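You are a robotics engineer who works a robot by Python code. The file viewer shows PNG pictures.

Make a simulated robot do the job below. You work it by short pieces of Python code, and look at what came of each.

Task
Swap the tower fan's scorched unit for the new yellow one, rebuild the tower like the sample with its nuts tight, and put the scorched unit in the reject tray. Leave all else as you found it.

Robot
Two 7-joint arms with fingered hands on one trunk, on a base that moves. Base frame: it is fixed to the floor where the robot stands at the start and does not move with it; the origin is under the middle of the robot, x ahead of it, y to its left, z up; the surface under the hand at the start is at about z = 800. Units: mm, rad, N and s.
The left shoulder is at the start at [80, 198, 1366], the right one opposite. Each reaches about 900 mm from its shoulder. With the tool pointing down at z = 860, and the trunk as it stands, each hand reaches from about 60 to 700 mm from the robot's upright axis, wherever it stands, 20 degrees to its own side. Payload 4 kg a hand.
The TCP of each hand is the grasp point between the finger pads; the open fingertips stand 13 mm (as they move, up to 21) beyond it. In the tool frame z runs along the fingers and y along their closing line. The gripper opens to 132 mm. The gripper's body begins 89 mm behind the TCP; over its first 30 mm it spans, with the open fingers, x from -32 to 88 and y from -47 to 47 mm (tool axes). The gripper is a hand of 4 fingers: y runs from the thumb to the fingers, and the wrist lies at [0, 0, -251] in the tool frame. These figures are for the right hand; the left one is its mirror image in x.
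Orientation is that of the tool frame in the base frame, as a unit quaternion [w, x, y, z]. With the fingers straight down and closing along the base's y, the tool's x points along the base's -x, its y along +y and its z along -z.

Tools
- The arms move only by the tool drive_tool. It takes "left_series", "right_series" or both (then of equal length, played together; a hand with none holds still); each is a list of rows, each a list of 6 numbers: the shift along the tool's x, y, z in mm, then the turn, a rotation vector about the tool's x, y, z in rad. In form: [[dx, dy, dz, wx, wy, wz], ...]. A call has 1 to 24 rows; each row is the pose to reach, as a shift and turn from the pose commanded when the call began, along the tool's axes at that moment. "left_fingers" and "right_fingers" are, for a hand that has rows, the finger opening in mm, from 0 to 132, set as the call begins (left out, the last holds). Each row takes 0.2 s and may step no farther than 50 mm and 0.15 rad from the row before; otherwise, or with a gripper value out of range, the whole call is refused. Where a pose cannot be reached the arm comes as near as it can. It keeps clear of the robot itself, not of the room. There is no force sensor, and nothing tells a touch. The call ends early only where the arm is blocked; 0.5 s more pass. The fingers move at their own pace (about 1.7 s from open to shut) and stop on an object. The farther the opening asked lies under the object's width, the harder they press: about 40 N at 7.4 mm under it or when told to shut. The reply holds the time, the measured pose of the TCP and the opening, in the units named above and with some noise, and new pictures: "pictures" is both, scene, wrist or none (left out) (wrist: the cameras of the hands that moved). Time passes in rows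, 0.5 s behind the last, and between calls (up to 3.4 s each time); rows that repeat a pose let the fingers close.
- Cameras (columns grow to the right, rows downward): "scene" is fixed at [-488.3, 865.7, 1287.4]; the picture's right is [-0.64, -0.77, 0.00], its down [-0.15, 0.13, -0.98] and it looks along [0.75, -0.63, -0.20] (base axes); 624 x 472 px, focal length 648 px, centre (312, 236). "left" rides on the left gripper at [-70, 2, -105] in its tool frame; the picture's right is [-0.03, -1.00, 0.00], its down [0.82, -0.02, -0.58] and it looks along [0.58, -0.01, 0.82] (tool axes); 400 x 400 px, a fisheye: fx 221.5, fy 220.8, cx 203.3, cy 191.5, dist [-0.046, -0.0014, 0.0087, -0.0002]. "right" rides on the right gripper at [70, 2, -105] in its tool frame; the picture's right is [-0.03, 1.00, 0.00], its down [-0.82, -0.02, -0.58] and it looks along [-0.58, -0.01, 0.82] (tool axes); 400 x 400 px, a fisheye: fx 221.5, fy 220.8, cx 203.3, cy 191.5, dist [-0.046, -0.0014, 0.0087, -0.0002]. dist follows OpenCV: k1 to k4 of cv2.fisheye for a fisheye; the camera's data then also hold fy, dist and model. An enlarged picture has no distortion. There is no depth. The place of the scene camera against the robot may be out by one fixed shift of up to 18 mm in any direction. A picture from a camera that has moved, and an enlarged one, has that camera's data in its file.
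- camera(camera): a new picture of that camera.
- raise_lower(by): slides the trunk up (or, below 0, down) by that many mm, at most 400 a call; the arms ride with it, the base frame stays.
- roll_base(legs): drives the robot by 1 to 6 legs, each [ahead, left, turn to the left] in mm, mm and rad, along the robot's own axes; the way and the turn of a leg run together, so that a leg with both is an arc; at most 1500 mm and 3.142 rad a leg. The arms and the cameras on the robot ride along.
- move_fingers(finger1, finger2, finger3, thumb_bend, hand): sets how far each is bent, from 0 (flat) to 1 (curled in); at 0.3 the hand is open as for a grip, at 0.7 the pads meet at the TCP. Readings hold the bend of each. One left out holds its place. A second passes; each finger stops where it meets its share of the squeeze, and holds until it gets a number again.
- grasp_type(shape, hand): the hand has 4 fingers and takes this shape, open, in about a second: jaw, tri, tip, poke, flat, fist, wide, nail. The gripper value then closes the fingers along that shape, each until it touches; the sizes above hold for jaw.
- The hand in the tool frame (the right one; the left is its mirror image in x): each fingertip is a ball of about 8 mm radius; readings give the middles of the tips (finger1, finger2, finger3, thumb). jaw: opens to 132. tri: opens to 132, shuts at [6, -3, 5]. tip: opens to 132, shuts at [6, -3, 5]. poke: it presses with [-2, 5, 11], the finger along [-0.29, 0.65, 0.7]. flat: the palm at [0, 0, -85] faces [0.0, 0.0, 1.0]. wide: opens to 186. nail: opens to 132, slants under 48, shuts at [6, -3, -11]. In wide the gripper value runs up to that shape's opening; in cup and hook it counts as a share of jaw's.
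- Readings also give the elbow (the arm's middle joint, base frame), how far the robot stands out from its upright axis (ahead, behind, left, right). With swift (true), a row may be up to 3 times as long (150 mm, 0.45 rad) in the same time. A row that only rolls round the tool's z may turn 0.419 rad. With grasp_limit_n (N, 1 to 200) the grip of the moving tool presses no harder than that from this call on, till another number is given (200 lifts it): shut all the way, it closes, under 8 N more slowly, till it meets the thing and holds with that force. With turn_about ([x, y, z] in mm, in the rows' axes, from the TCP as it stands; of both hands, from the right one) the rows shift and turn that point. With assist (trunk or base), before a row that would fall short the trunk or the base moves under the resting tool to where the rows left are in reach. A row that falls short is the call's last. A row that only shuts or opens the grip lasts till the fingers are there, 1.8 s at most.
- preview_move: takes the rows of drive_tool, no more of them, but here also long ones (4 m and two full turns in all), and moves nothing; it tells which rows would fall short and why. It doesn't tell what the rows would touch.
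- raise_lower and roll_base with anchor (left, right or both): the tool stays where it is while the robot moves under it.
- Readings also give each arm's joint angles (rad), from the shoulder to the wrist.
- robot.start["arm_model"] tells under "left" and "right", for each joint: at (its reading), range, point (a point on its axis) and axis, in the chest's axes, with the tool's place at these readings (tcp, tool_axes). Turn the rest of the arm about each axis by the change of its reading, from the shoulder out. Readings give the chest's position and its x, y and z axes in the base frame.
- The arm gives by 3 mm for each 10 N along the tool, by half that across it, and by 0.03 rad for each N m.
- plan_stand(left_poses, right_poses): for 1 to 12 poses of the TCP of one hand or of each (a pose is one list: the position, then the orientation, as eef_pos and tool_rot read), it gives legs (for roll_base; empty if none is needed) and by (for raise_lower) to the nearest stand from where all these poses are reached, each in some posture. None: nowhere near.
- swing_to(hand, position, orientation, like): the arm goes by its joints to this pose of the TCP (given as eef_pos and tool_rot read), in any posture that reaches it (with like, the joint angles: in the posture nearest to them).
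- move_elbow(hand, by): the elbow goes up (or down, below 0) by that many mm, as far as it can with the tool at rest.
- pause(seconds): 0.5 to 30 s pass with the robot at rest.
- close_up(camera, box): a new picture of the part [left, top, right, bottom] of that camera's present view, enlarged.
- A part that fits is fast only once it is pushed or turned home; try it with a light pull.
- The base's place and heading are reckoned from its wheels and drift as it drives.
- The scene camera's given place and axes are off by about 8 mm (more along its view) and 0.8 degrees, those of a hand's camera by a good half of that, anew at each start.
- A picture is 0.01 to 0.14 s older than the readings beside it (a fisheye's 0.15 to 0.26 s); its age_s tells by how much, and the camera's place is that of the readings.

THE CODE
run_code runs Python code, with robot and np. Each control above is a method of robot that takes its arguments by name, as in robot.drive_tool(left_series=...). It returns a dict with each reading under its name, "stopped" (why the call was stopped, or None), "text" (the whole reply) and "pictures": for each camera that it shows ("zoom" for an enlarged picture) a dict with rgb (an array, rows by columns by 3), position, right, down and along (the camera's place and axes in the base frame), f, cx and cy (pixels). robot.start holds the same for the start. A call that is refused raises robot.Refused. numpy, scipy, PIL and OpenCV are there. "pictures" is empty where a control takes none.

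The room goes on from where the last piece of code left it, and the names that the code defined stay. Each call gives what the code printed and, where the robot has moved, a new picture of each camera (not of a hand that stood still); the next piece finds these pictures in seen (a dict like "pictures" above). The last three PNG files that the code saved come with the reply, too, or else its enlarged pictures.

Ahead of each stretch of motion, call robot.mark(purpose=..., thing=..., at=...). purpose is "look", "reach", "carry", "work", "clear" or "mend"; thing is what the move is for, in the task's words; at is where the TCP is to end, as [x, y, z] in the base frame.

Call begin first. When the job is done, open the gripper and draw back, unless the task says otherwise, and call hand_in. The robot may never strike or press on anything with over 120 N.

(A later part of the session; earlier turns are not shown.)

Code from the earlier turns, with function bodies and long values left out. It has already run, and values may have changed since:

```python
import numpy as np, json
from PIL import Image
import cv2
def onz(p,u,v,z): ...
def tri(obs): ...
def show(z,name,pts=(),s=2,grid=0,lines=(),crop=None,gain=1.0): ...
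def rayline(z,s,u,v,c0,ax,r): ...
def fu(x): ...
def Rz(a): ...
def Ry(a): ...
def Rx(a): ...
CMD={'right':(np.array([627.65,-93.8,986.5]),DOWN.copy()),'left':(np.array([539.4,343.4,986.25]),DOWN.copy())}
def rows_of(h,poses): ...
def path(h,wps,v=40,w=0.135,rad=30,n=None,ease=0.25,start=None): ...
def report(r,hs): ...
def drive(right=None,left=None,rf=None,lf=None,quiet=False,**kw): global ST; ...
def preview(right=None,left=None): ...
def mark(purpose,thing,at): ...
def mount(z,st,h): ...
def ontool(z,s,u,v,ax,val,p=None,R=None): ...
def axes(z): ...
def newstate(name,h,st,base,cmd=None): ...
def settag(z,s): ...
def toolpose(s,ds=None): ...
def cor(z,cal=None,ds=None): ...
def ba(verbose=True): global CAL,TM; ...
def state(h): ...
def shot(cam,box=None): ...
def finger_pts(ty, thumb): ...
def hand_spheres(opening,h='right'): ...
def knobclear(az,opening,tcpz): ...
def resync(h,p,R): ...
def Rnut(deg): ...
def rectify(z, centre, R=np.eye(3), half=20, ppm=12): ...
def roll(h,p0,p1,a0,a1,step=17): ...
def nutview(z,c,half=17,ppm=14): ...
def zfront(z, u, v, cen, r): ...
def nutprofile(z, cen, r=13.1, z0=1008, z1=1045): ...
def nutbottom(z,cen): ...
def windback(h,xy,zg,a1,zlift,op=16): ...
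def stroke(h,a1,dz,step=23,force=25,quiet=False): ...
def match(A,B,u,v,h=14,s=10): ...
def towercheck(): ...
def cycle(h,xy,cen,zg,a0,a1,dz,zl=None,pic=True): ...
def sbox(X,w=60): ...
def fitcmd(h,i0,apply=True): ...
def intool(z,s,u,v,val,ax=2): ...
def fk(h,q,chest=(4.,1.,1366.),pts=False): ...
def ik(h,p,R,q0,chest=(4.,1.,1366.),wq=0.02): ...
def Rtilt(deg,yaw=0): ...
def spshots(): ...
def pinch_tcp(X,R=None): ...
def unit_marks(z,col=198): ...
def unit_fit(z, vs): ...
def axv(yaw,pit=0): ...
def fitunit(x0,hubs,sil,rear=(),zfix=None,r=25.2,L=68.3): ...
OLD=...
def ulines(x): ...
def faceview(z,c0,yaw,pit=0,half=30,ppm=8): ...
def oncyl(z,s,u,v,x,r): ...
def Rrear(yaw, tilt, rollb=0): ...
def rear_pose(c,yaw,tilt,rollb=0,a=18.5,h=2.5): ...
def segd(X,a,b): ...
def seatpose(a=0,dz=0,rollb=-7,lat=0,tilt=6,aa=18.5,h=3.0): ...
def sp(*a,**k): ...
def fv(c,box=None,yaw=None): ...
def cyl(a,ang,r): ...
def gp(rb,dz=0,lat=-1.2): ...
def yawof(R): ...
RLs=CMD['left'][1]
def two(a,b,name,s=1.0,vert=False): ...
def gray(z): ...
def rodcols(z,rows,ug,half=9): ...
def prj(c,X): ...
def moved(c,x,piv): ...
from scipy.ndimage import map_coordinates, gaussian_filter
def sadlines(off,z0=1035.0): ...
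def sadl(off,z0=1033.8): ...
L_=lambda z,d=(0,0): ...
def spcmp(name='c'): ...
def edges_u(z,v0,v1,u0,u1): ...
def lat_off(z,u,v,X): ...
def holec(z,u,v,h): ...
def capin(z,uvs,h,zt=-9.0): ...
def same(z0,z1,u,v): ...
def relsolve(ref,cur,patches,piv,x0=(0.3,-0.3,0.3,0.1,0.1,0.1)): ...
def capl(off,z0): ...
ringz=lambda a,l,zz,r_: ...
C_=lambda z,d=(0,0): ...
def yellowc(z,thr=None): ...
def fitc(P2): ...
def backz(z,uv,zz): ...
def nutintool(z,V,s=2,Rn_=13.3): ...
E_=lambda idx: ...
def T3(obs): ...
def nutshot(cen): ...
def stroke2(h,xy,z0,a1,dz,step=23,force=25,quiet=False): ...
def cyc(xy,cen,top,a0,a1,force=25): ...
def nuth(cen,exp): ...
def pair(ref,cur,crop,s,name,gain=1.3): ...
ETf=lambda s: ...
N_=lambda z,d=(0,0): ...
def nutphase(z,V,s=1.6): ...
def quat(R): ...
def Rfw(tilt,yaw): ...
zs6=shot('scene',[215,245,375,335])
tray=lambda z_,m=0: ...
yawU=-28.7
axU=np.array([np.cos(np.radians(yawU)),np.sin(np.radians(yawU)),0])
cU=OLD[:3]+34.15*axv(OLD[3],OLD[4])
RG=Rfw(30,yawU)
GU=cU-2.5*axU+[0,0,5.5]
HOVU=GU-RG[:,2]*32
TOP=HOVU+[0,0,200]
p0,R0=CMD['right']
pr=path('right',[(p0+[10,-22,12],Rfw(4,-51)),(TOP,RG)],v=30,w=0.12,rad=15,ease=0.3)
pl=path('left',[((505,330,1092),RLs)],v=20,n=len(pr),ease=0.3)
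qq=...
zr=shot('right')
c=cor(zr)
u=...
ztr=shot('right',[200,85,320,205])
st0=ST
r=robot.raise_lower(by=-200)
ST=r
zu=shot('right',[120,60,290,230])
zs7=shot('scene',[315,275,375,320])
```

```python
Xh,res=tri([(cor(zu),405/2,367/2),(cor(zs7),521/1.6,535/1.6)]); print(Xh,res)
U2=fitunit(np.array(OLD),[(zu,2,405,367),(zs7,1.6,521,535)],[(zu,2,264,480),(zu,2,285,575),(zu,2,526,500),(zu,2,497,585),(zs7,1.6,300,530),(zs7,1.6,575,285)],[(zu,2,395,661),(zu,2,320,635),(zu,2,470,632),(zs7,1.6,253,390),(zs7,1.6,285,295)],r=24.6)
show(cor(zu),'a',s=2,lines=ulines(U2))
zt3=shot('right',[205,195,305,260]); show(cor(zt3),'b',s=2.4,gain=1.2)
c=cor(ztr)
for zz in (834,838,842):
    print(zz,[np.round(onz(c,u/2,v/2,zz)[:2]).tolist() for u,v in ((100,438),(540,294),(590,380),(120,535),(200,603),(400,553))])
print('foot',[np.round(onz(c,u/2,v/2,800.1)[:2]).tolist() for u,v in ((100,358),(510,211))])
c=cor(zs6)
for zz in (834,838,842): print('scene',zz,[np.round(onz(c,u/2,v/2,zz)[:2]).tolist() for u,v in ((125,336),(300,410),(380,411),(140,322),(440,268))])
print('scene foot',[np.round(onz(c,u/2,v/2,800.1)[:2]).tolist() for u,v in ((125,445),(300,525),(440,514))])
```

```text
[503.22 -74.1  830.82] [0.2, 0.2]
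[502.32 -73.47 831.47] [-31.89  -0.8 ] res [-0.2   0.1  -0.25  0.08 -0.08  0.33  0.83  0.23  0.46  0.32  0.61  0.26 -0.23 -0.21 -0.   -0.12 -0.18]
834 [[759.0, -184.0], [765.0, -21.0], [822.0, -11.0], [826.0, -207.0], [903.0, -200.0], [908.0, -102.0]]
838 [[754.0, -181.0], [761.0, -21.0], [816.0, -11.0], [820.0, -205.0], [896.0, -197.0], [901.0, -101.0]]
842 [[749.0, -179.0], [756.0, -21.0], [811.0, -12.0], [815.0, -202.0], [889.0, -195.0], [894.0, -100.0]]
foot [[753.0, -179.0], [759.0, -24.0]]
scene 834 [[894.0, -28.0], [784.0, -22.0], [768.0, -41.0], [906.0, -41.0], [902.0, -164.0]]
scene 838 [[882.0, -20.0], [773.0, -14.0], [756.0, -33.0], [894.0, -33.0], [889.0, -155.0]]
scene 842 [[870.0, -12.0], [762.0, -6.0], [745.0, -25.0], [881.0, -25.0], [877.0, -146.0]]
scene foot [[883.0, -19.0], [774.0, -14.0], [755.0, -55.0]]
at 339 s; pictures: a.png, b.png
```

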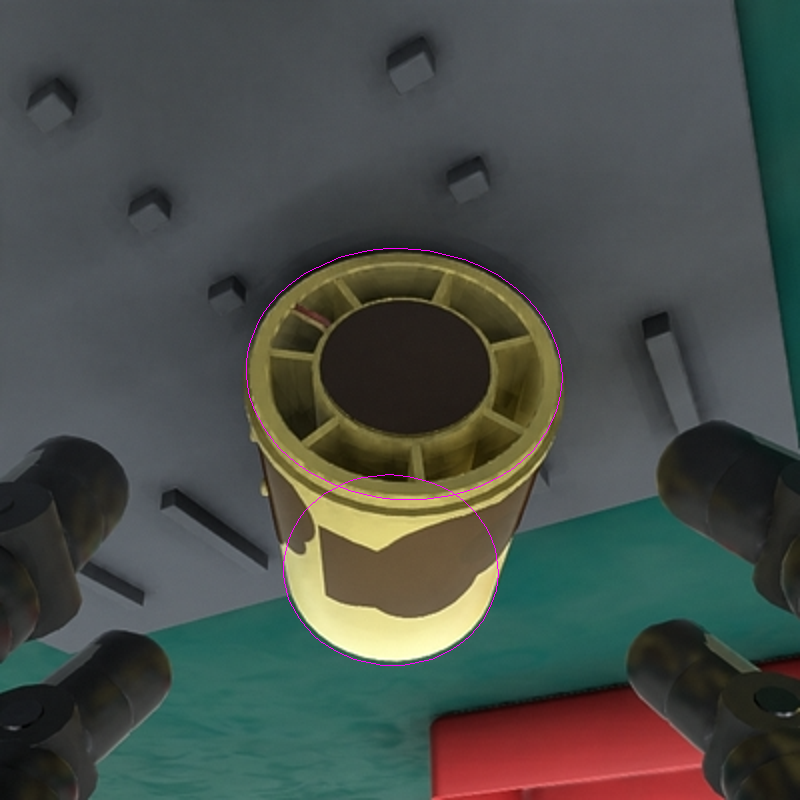

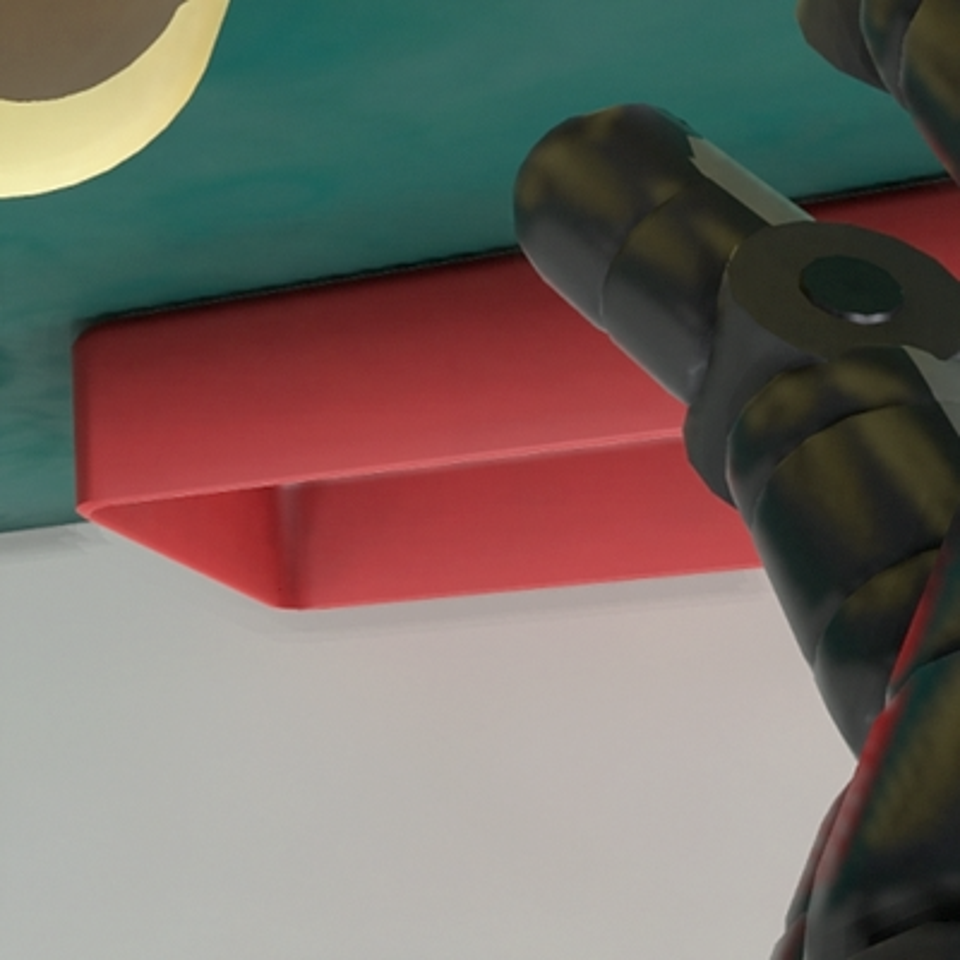

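```python
yawU=-31.9; axU=np.array([np.cos(np.radians(yawU)),np.sin(np.radians(yawU)),0]); cU=np.array([531.5,-91.7,830.8])
RG=Rfw(30,yawU); GU=cU-2.5*axU+[0,0,5.3]-np.array([0.5,-0.5,0.9])
ps=path('right',[(GU,RG)],v=11,ease=0.4)
print(len(ps)); mark('reach','scorched unit',GU)
r=drive(right=ps,rf=70,quiet=True)
r=drive(right=[ps[-1]]*2,rf=38,grasp_limit_n=30); print(r['right_fingertips'],r['right_bend'])
zu=shot('right',[120,70,290,240]); show(cor(zu),'a',s=2,lines=ulines(U2))
zs7=shot('scene',[315,275,375,320]); show(cor(zs7),'b',s=1.6,lines=ulines(U2))
```

```text
4
right cmd [528.88 -89.88 835.2 ] err [-0.48 -1.32  1.  ] rot err [-0.002, -0.004, 0.003] grip 43.1 j [-0.468, -0.183, 0.771, 1.459, 1.948, 2.15, 1.7]
[[18.4, 28.5, 3.6], [-18.5, 27.8, 5.0], [-17.9, -27.3, 4.2], [18.5, -29.2, 4.0]] [0.58, 0.58, 0.59, 0.56]
at 342 s; pictures: scene, right, a.png, b.png
```

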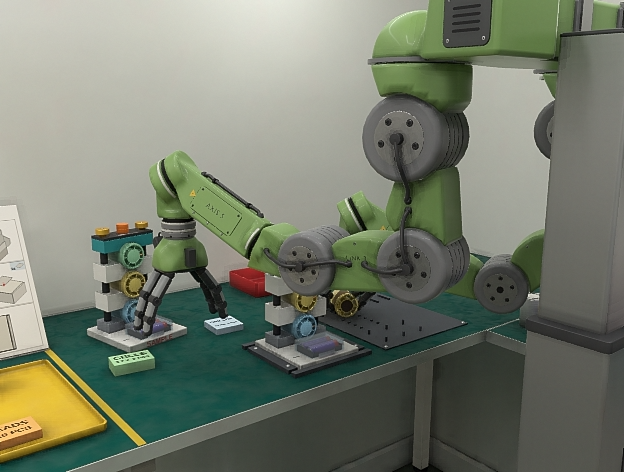

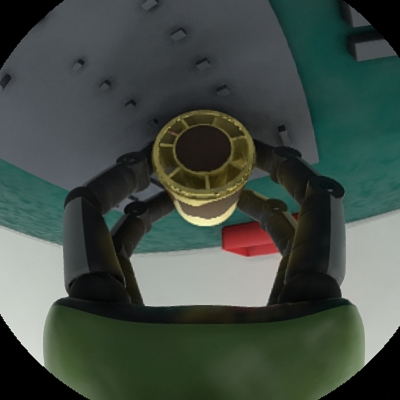

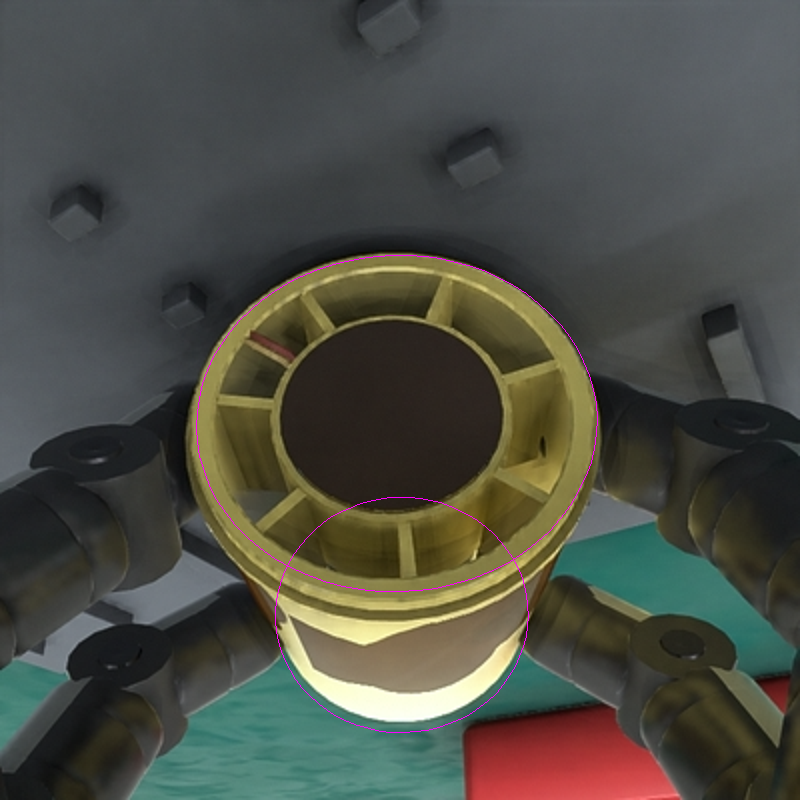

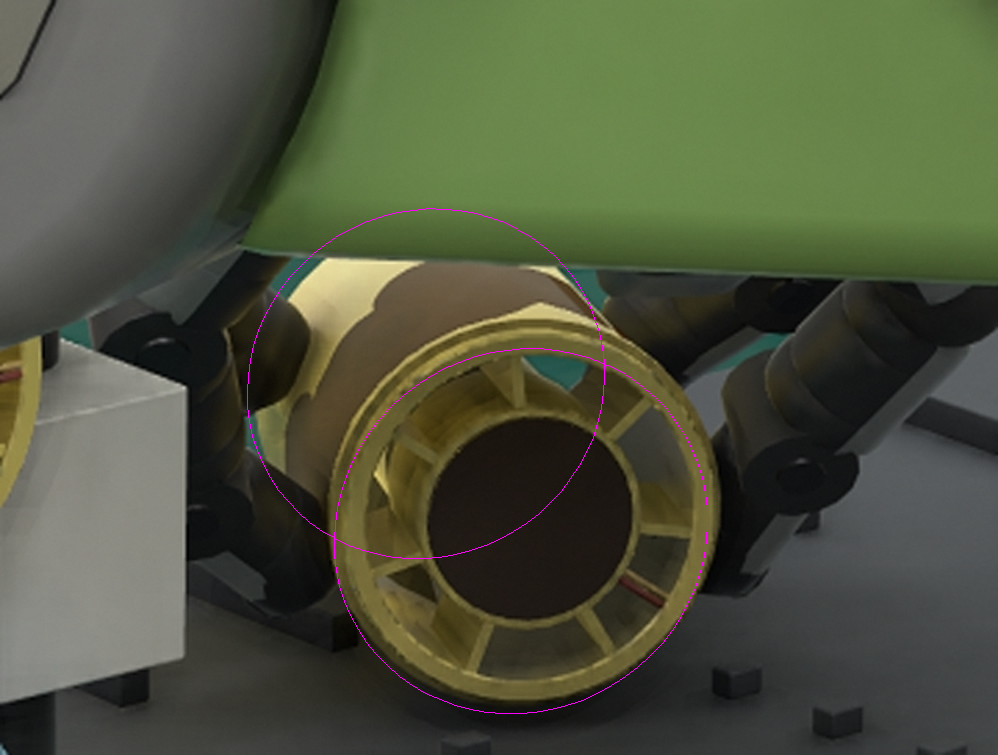

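```python
RT=Rfw(32,0); TG=np.array([805.,-120,834.5])
p0=CMD['right'][0]
ps=[(p0+[0,0,5],RG)]+path('right',[(p0+[6,-3,52],Rfw(30,-30)),((670,-112,900),Rfw(31,-14)),((803,-120,893),RT),(TG+[0,0,14],RT)],v=36,w=0.1,rad=[25,50,22],start=(p0+[0,0,5],RG),ease=0.28)
print(len(ps)); print(np.round([p for p,_ in ps])); preview(right=ps+[(TG,RT)])
```

```text
12
[[ 529.  -90.  840.]
 [ 531.  -91.  857.]
 [ 538.  -93.  879.]
 [ 566.  -97.  890.]
 [ 607. -103.  894.]
 [ 647. -108.  897.]
 [ 688. -113.  898.]
 [ 728. -116.  897.]
 [ 769. -118.  895.]
 [ 799. -120.  887.]
 [ 804. -120.  865.]
 [ 805. -120.  848.]]
every row is in reach
right fingertips at the last pose, as now bent (base frame): [[792.0, -91.0, 824.0], [823.0, -92.0, 842.0], [823.0, -147.0, 843.0], [791.0, -149.0, 823.0]]
at 342 s; pictures: scene
```

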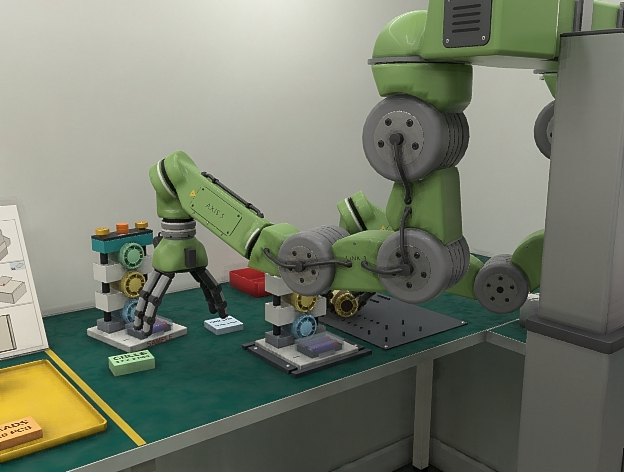

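```python
mark('carry','scorched unit',TG)
r=drive(right=ps); print(r['right_fingertips'],r['chest position'])
zu=shot('right'); show(zu,'a',s=2)
zs8=shot('scene',[215,245,305,313]); show(zs8,'b',s=1.6,gain=1.2)
zl=shot('left'); show(zl,'c',s=2)
```

```text
right cmd [ 805.  -120.   848.5] err [ 1.7 -1.5  1.8] rot err [0.005, -0.003, -0.003] grip 43.1 j [-0.127, 0.829, 0.208, 0.656, 2.695, 1.337, 1.337]
[[18.4, 28.5, 3.6], [-18.5, 27.8, 5.0], [-17.9, -27.3, 4.2], [18.5, -29.2, 4.0]] [4.1, -1.1, 1232.2]
at 346 s; pictures: scene, right, a.png, b.png, c.png
```

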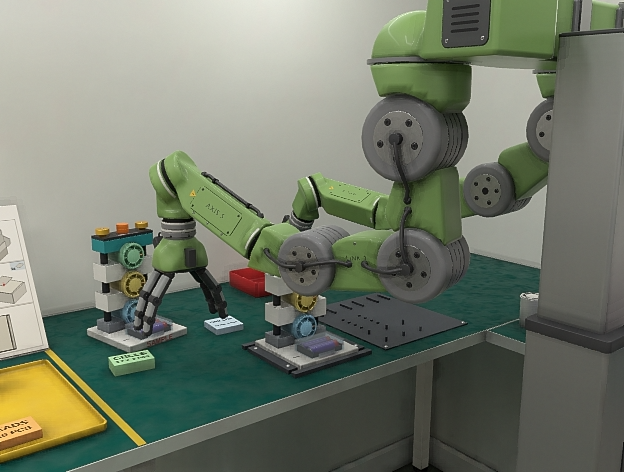

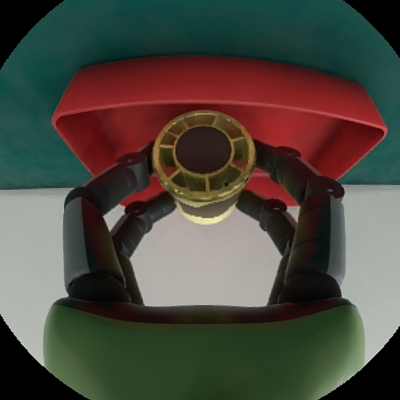

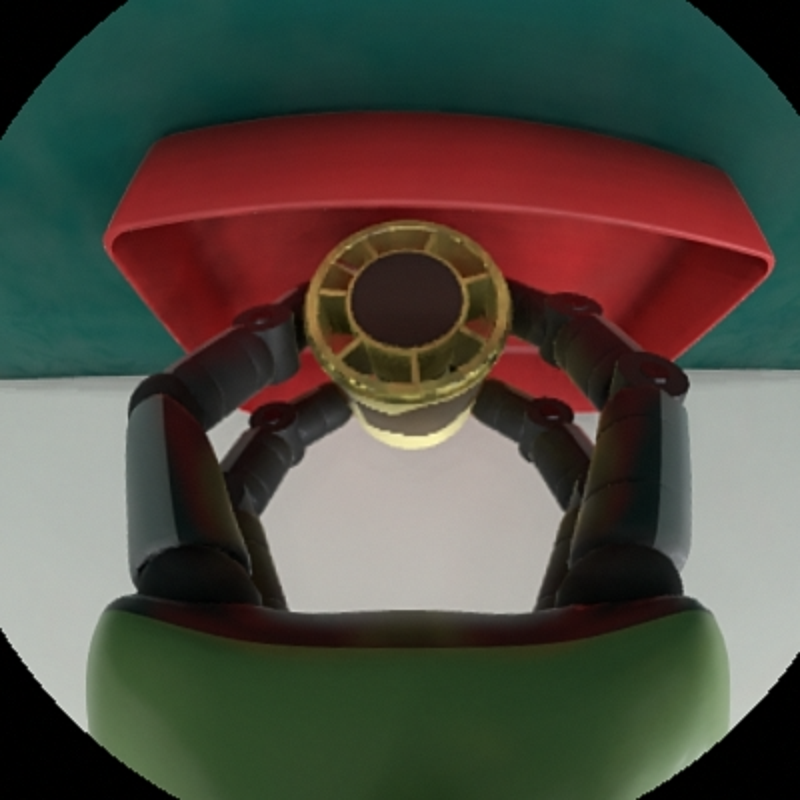

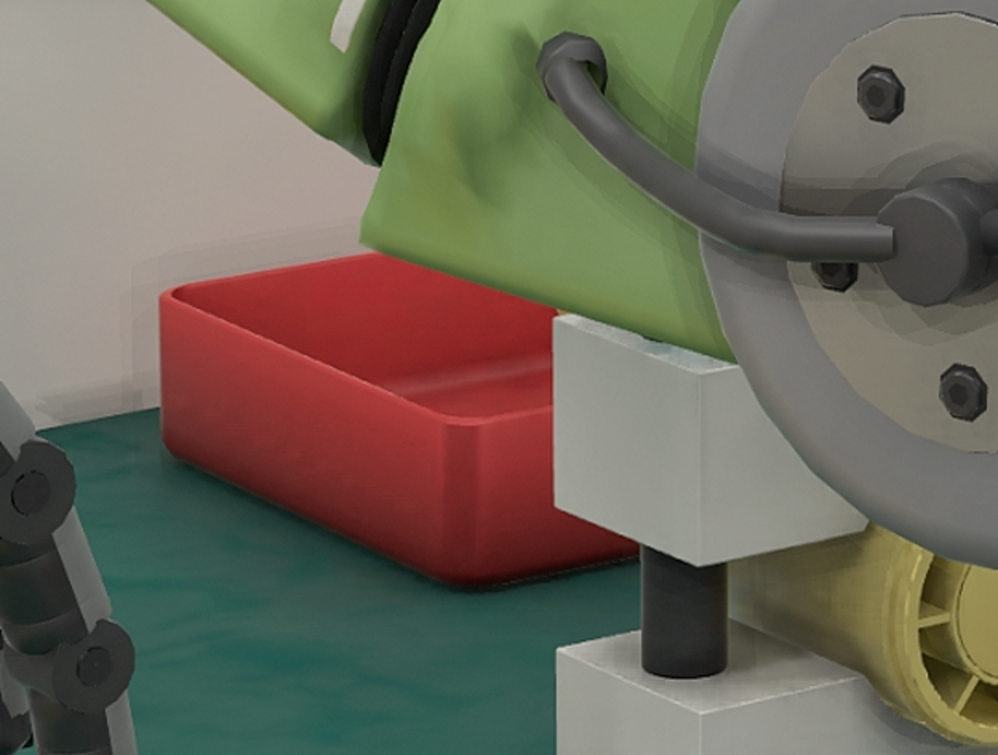

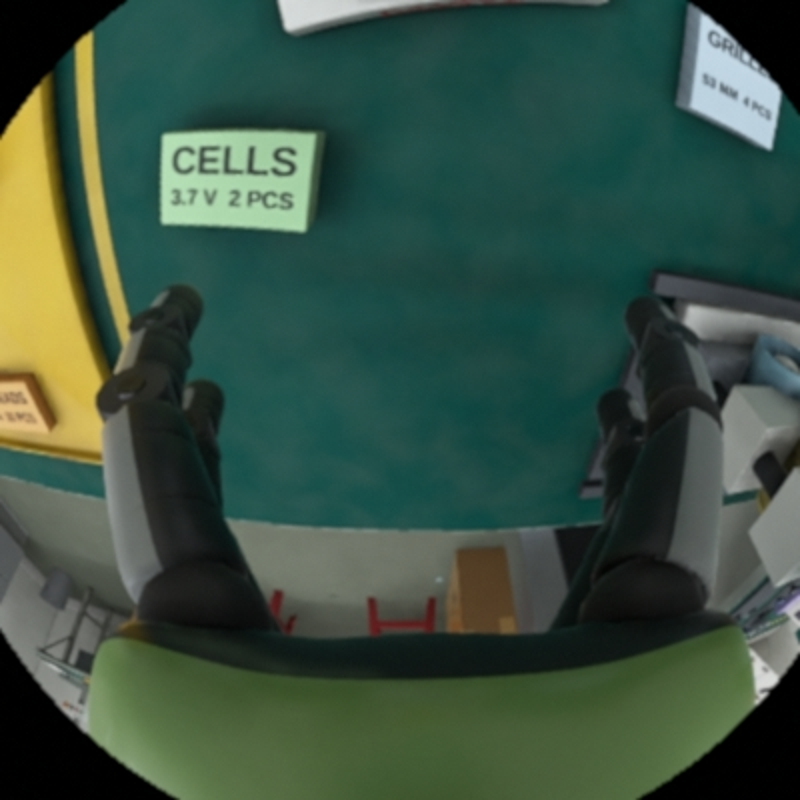

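```python
T_=lambda z:(np.array([805.,-120,z]),RT)
zu0=shot('right',[130,80,280,230])
r=drive(right=[T_(842),T_(836.5),T_(833),T_(831.3)]); print(r['right_fingertips'])
zu1=shot('right',[130,80,280,230]); two(zu0,zu1,'a',1.8)
```

```text
right cmd [ 805.  -120.   831.3] err [ 1.2 -0.4  5.8] rot err [0.004, -0.009, -0.001] grip 43.1 j [-0.129, 0.845, 0.169, 0.634, 2.712, 1.274, 1.365]
[[18.4, 28.5, 3.6], [-17.9, 27.1, 4.1], [-17.9, -27.3, 4.2], [18.5, -29.2, 4.0]]
at 347 s; pictures: scene, right, a.png
```

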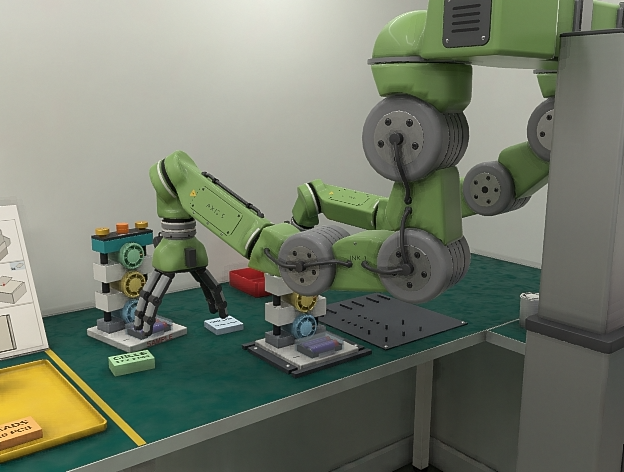

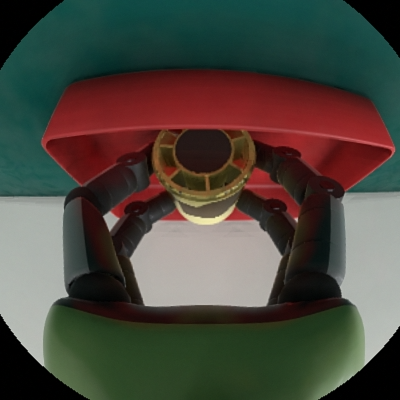

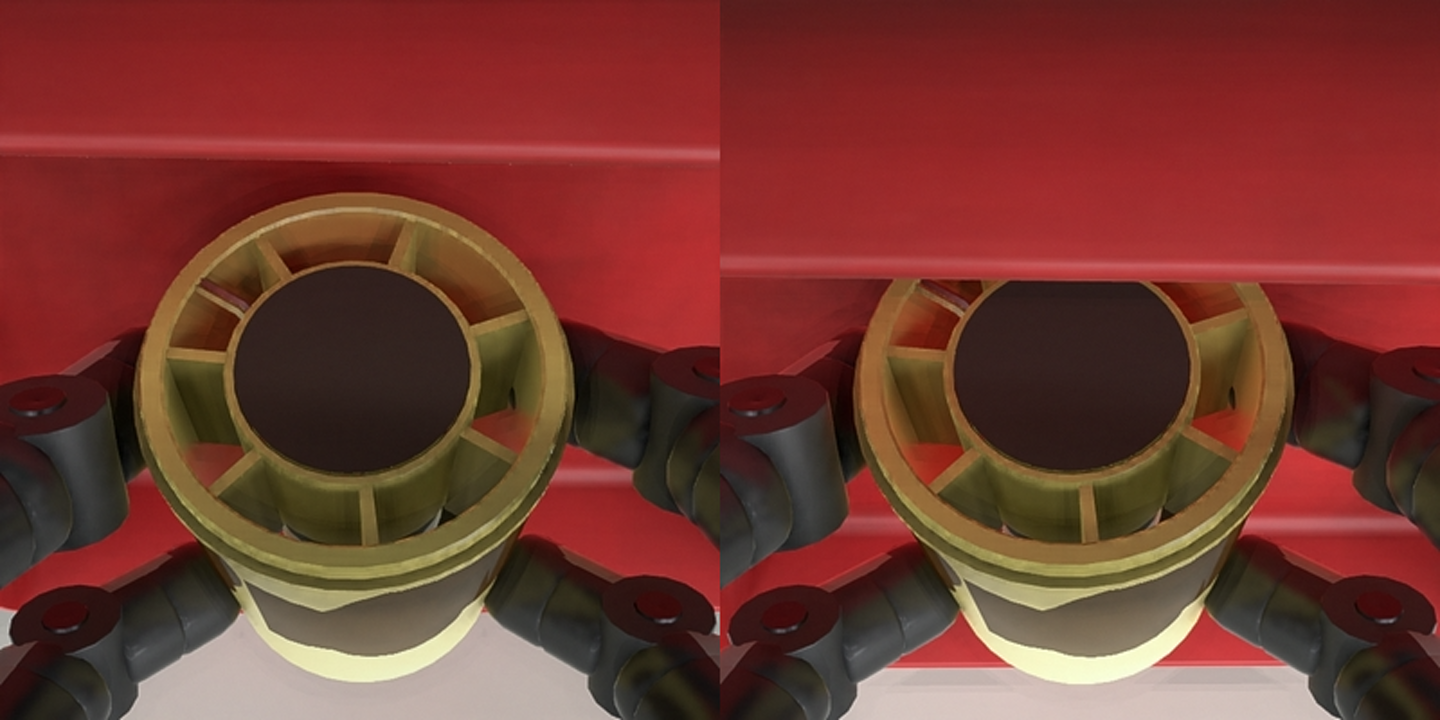

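```python
r=drive(right=[T_(834.6)],quiet=True)
mark('clear','scorched unit',T_(834.6)[0])
r=drive(right=[T_(834.6)]*2,rf=76); print(r['right_fingertips'],r['right_bend'])
zu2=shot('right',[130,80,280,230]); two(zu1,zu2,'a',1.8)
```

```text
right cmd [ 805.  -120.   834.6] err [0.9 0.4 2. ] rot err [0.003, -0.003, -0.003] grip 75.0 j [-0.129, 0.836, 0.178, 0.641, 2.707, 1.29, 1.358]
[[17.8, 45.8, 5.2], [-17.5, 46.0, 4.7], [-17.8, -45.7, 3.8], [18.9, -45.8, 4.8]] [0.47, 0.47, 0.47, 0.48]
at 349 s; pictures: scene, right, a.png
```

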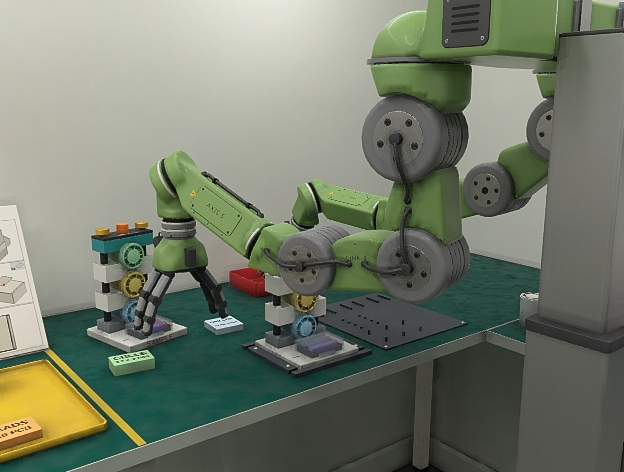

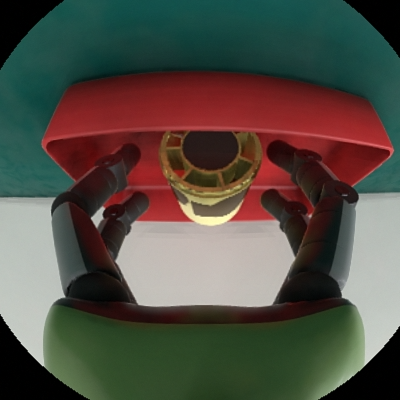

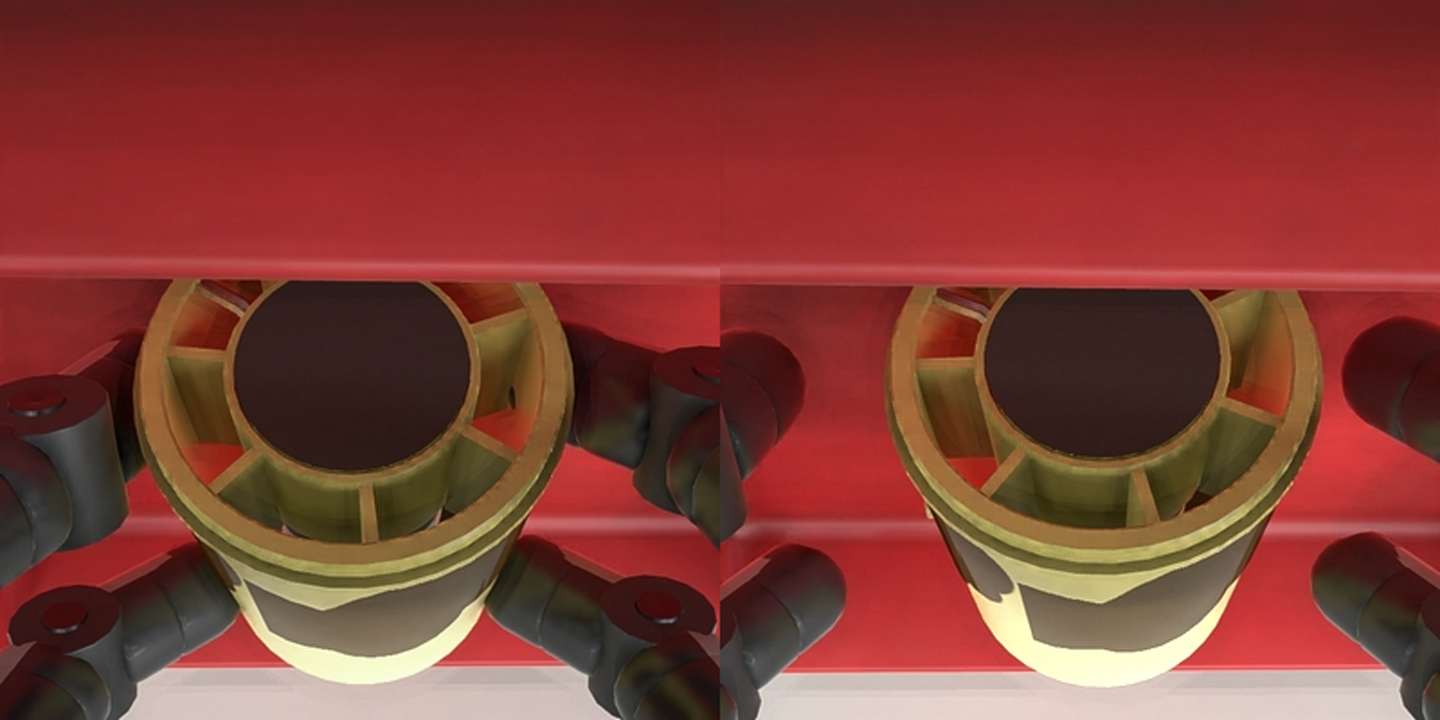

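```python
END=np.array([680,-150,930.])
ps=path('right',[((797,-120,882),RT),((750,-130,920),RT),(END,Rfw(28,0))],v=32,rad=[20,30],ease=0.3)
txt=robot.preview_move(right_series=rows_of('right',ps))['text']; print(txt)
if 'every row is in reach' in txt:
    mark('clear','scorched unit',END+[0,0,140])
    r=drive(right=ps)
    zt0=shot('right')
    r=robot.raise_lower(by=140); ST=r
    for h in ('right','left'): CMD[h]=(CMD[h][0]+[0,0,140],CMD[h][1])
    report(r,['right','left'])
    zt1=shot('right'); two(zt0,zt1,'a',1.8)
    A,B,C=towercheck()
    zf=shot('scene',[70,205,390,390]); show(zf,'b',s=2.4)
```

```text
every row is in reach
right fingertips at the last pose, as now bent (base frame): [[666.0, -104.0, 919.0], [698.0, -104.0, 936.0], [698.0, -196.0, 935.0], [666.0, -196.0, 918.0]]
right cmd [ 680. -150.  930.] err [-0.2  0.3  2.6] rot err [0.002, -0.004, 0.0] grip 75.0 j [-0.098, 0.272, 0.745, 1.154, 2.402, 2.063, 0.956]
right cmd [ 680. -150. 1070.] err [-0.2  0.5  2.1] rot err [0.001, -0.004, 0.002] grip 75.0 j [-0.099, 0.246, 0.826, 1.087, 2.409, 2.047, 0.965]
left cmd [ 505.  330. 1032.] err [-0.5 -1.6  2.1] rot err [0.0, 0.0, -0.002] grip 131.8 j [0.3, -0.113, 1.367, 0.78, 1.197, -2.754, 2.438]
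cap nl top  right  0.45 up -0.08  q 0.87
cap nl bot  right -0.80 up  0.01  q 0.99
cap nr      right  0.05 up -0.36  q 0.99
rod R tip   right  0.14 up -0.04  q 0.84
green       right -0.29 up -0.33  q 0.94
upper nl    right -0.25 up -0.23  q 0.91
upper nr    right  0.04 up -0.34  q 0.98
mid unit    right  0.85 up -0.72  q 0.82
lower nl    right -0.30 up -0.31  q 0.96
blue        right -0.49 up -0.30  q 0.88
grey nl     right -0.72 up -0.09  q 0.91
base fl     right -0.04 up  0.03  q 0.99
base nl     right -0.70 up -0.09  q 0.99
base nr     right -0.30 up -0.15  q 0.94
jig         right -0.02 up  0.02  q 0.99
at 353 s; pictures: scene, right, left, a.png, b.png
```

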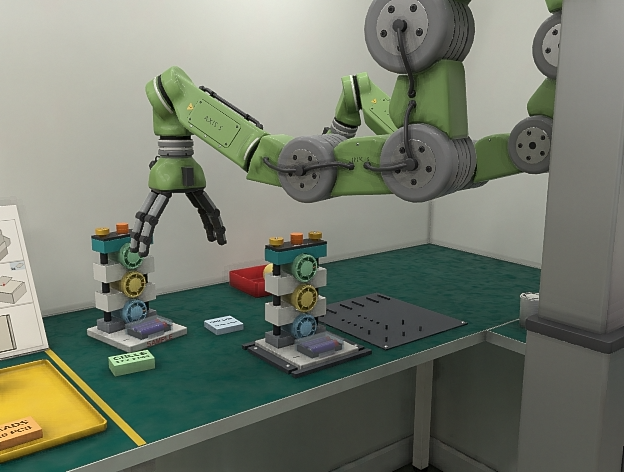

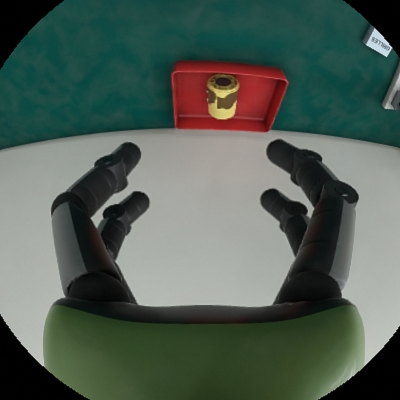

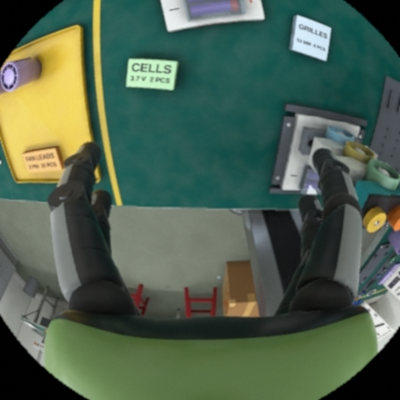

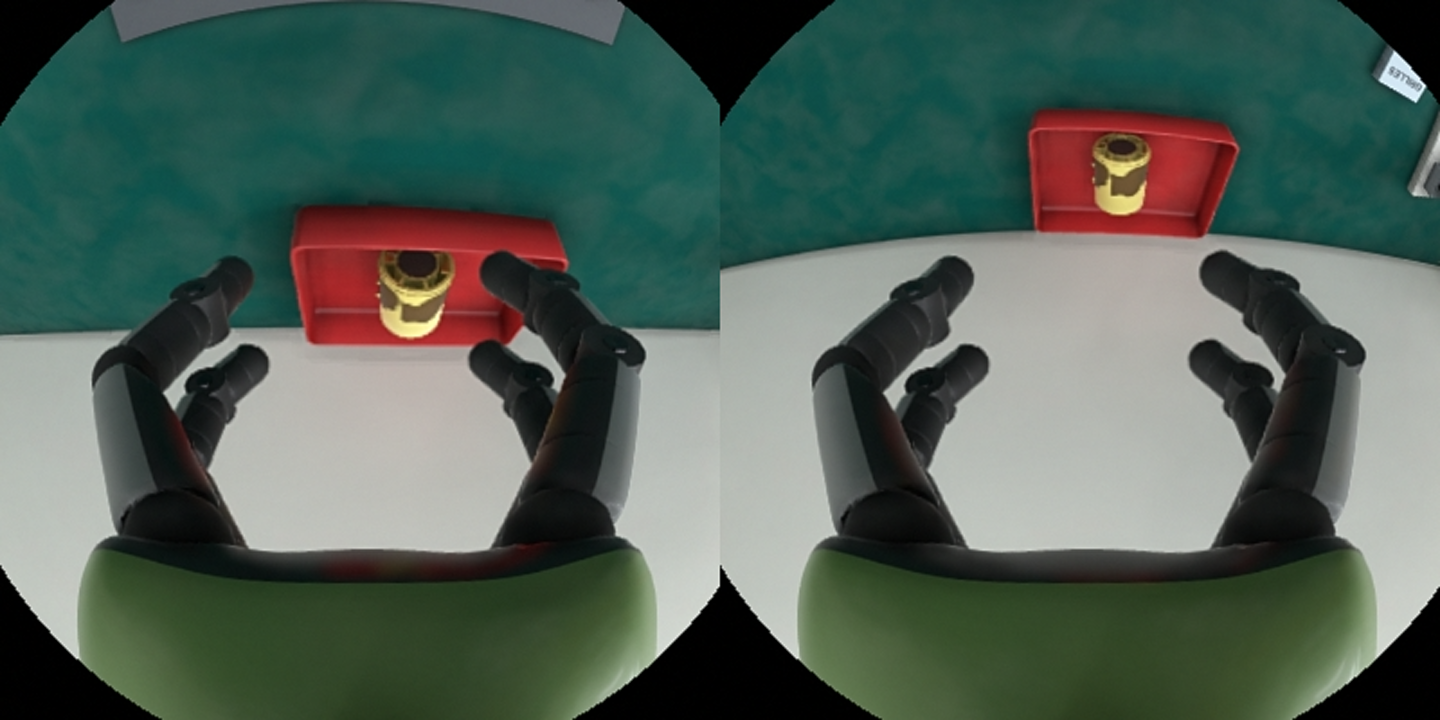

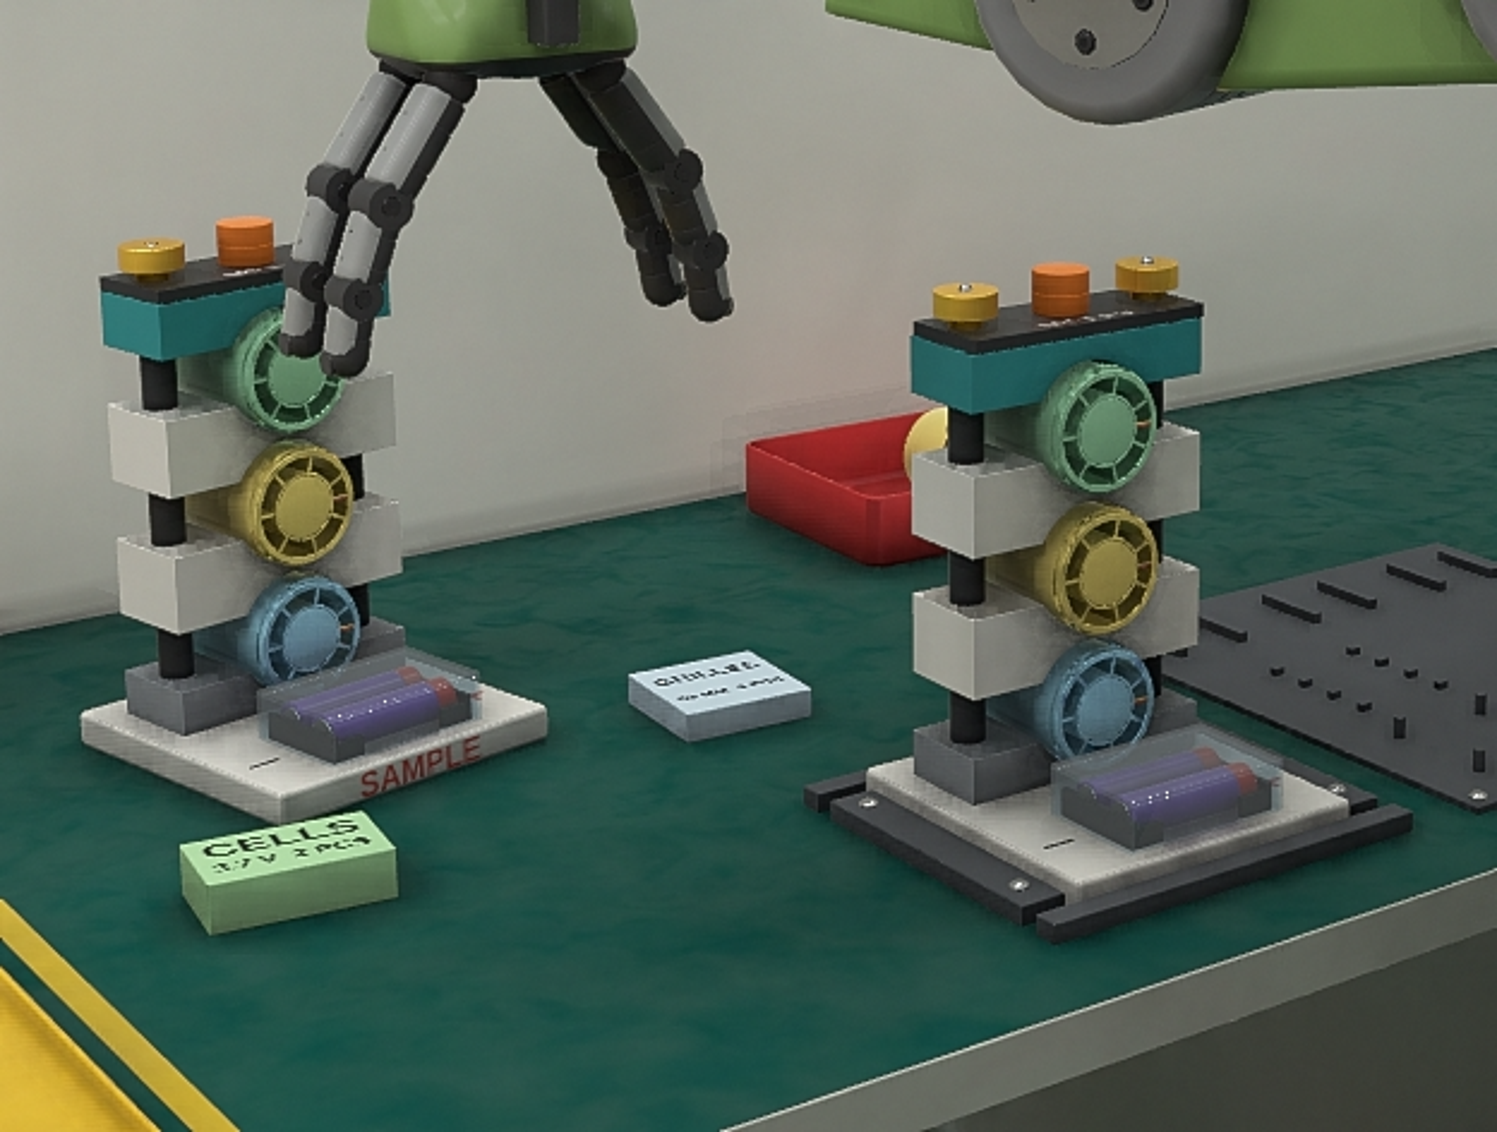

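```python
s1=shot('scene'); s00=robot.start['pictures']['scene']
d=np.abs(gaussian_filter(gray(s1),1)-gaussian_filter(gray(s00),1))
Image.fromarray(np.hstack([s00['rgb'],s1['rgb']])).resize((1872,708),Image.BICUBIC).save('a.png')
Image.fromarray(np.clip(d*5,0,255).astype(np.uint8)).resize((1248,944)).save('b.png')
for nm,uv in [('cells',(132,362)),('grilles',(224,325)),('tray',(236,279)),('sample base',(100,333)),('yellow tray',(100,420)),('mat corner',(462,323)),('sheet',(35,340))]:
    dd,q_=match(s00,s1,*uv,h=9,s=5); print(nm,np.round(dd,2),round(float(q_),2))
```

```text
cells [0.02 0.01] 1.0
grilles [-0.35  0.  ] 0.97
tray [-0.08  0.03] 1.0
sample base [-0.01  0.01] 1.0
yellow tray [0.01 0.01] 1.0
mat corner [-0.  0.] 1.0
sheet [-0.01 -0.09] 1.0
at 353 s; pictures: a.png, b.png
```

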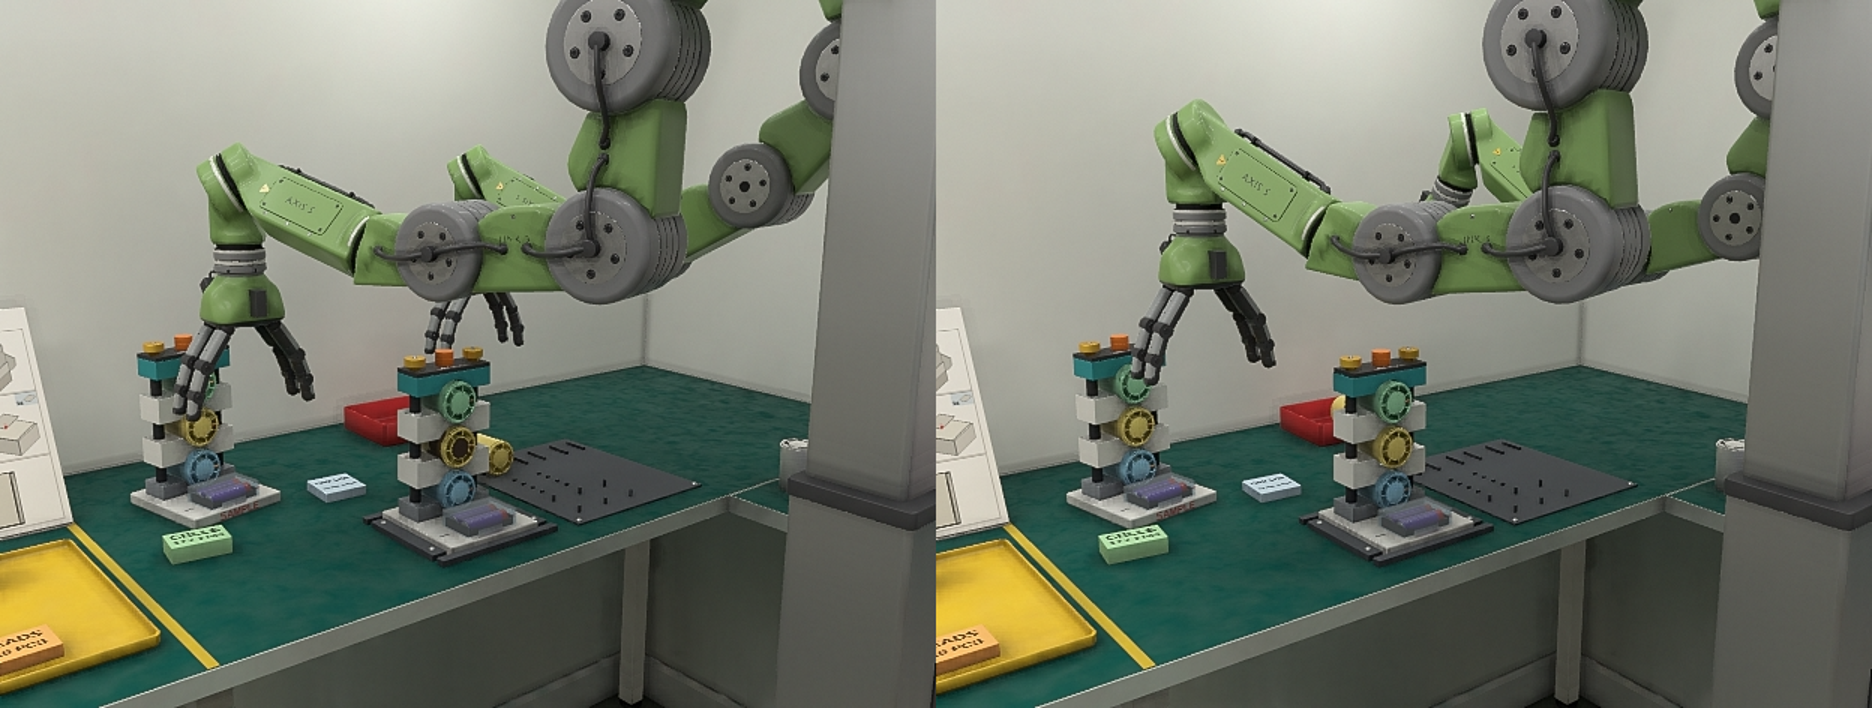

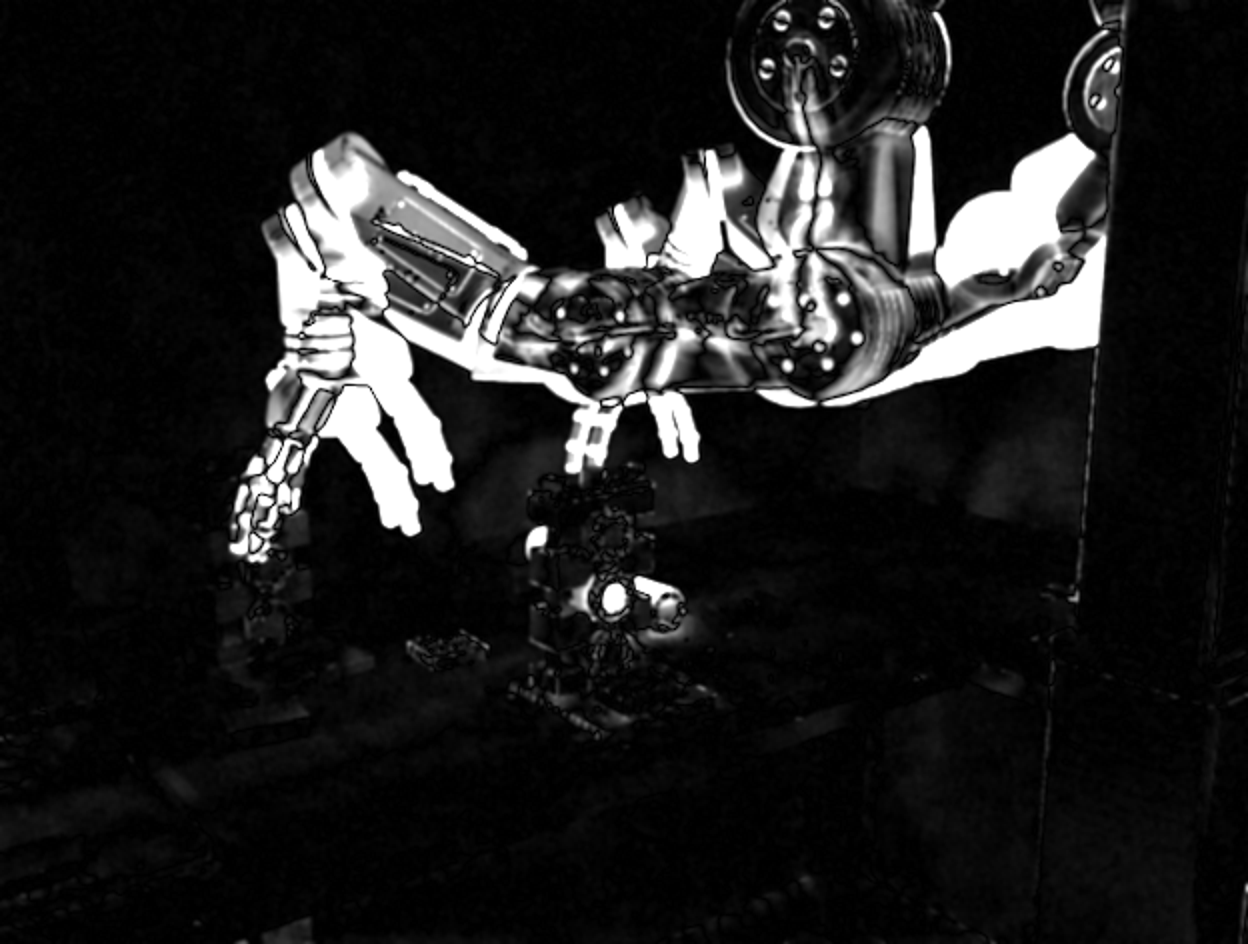

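Request:
hand_in()

```text
Handed in.
```

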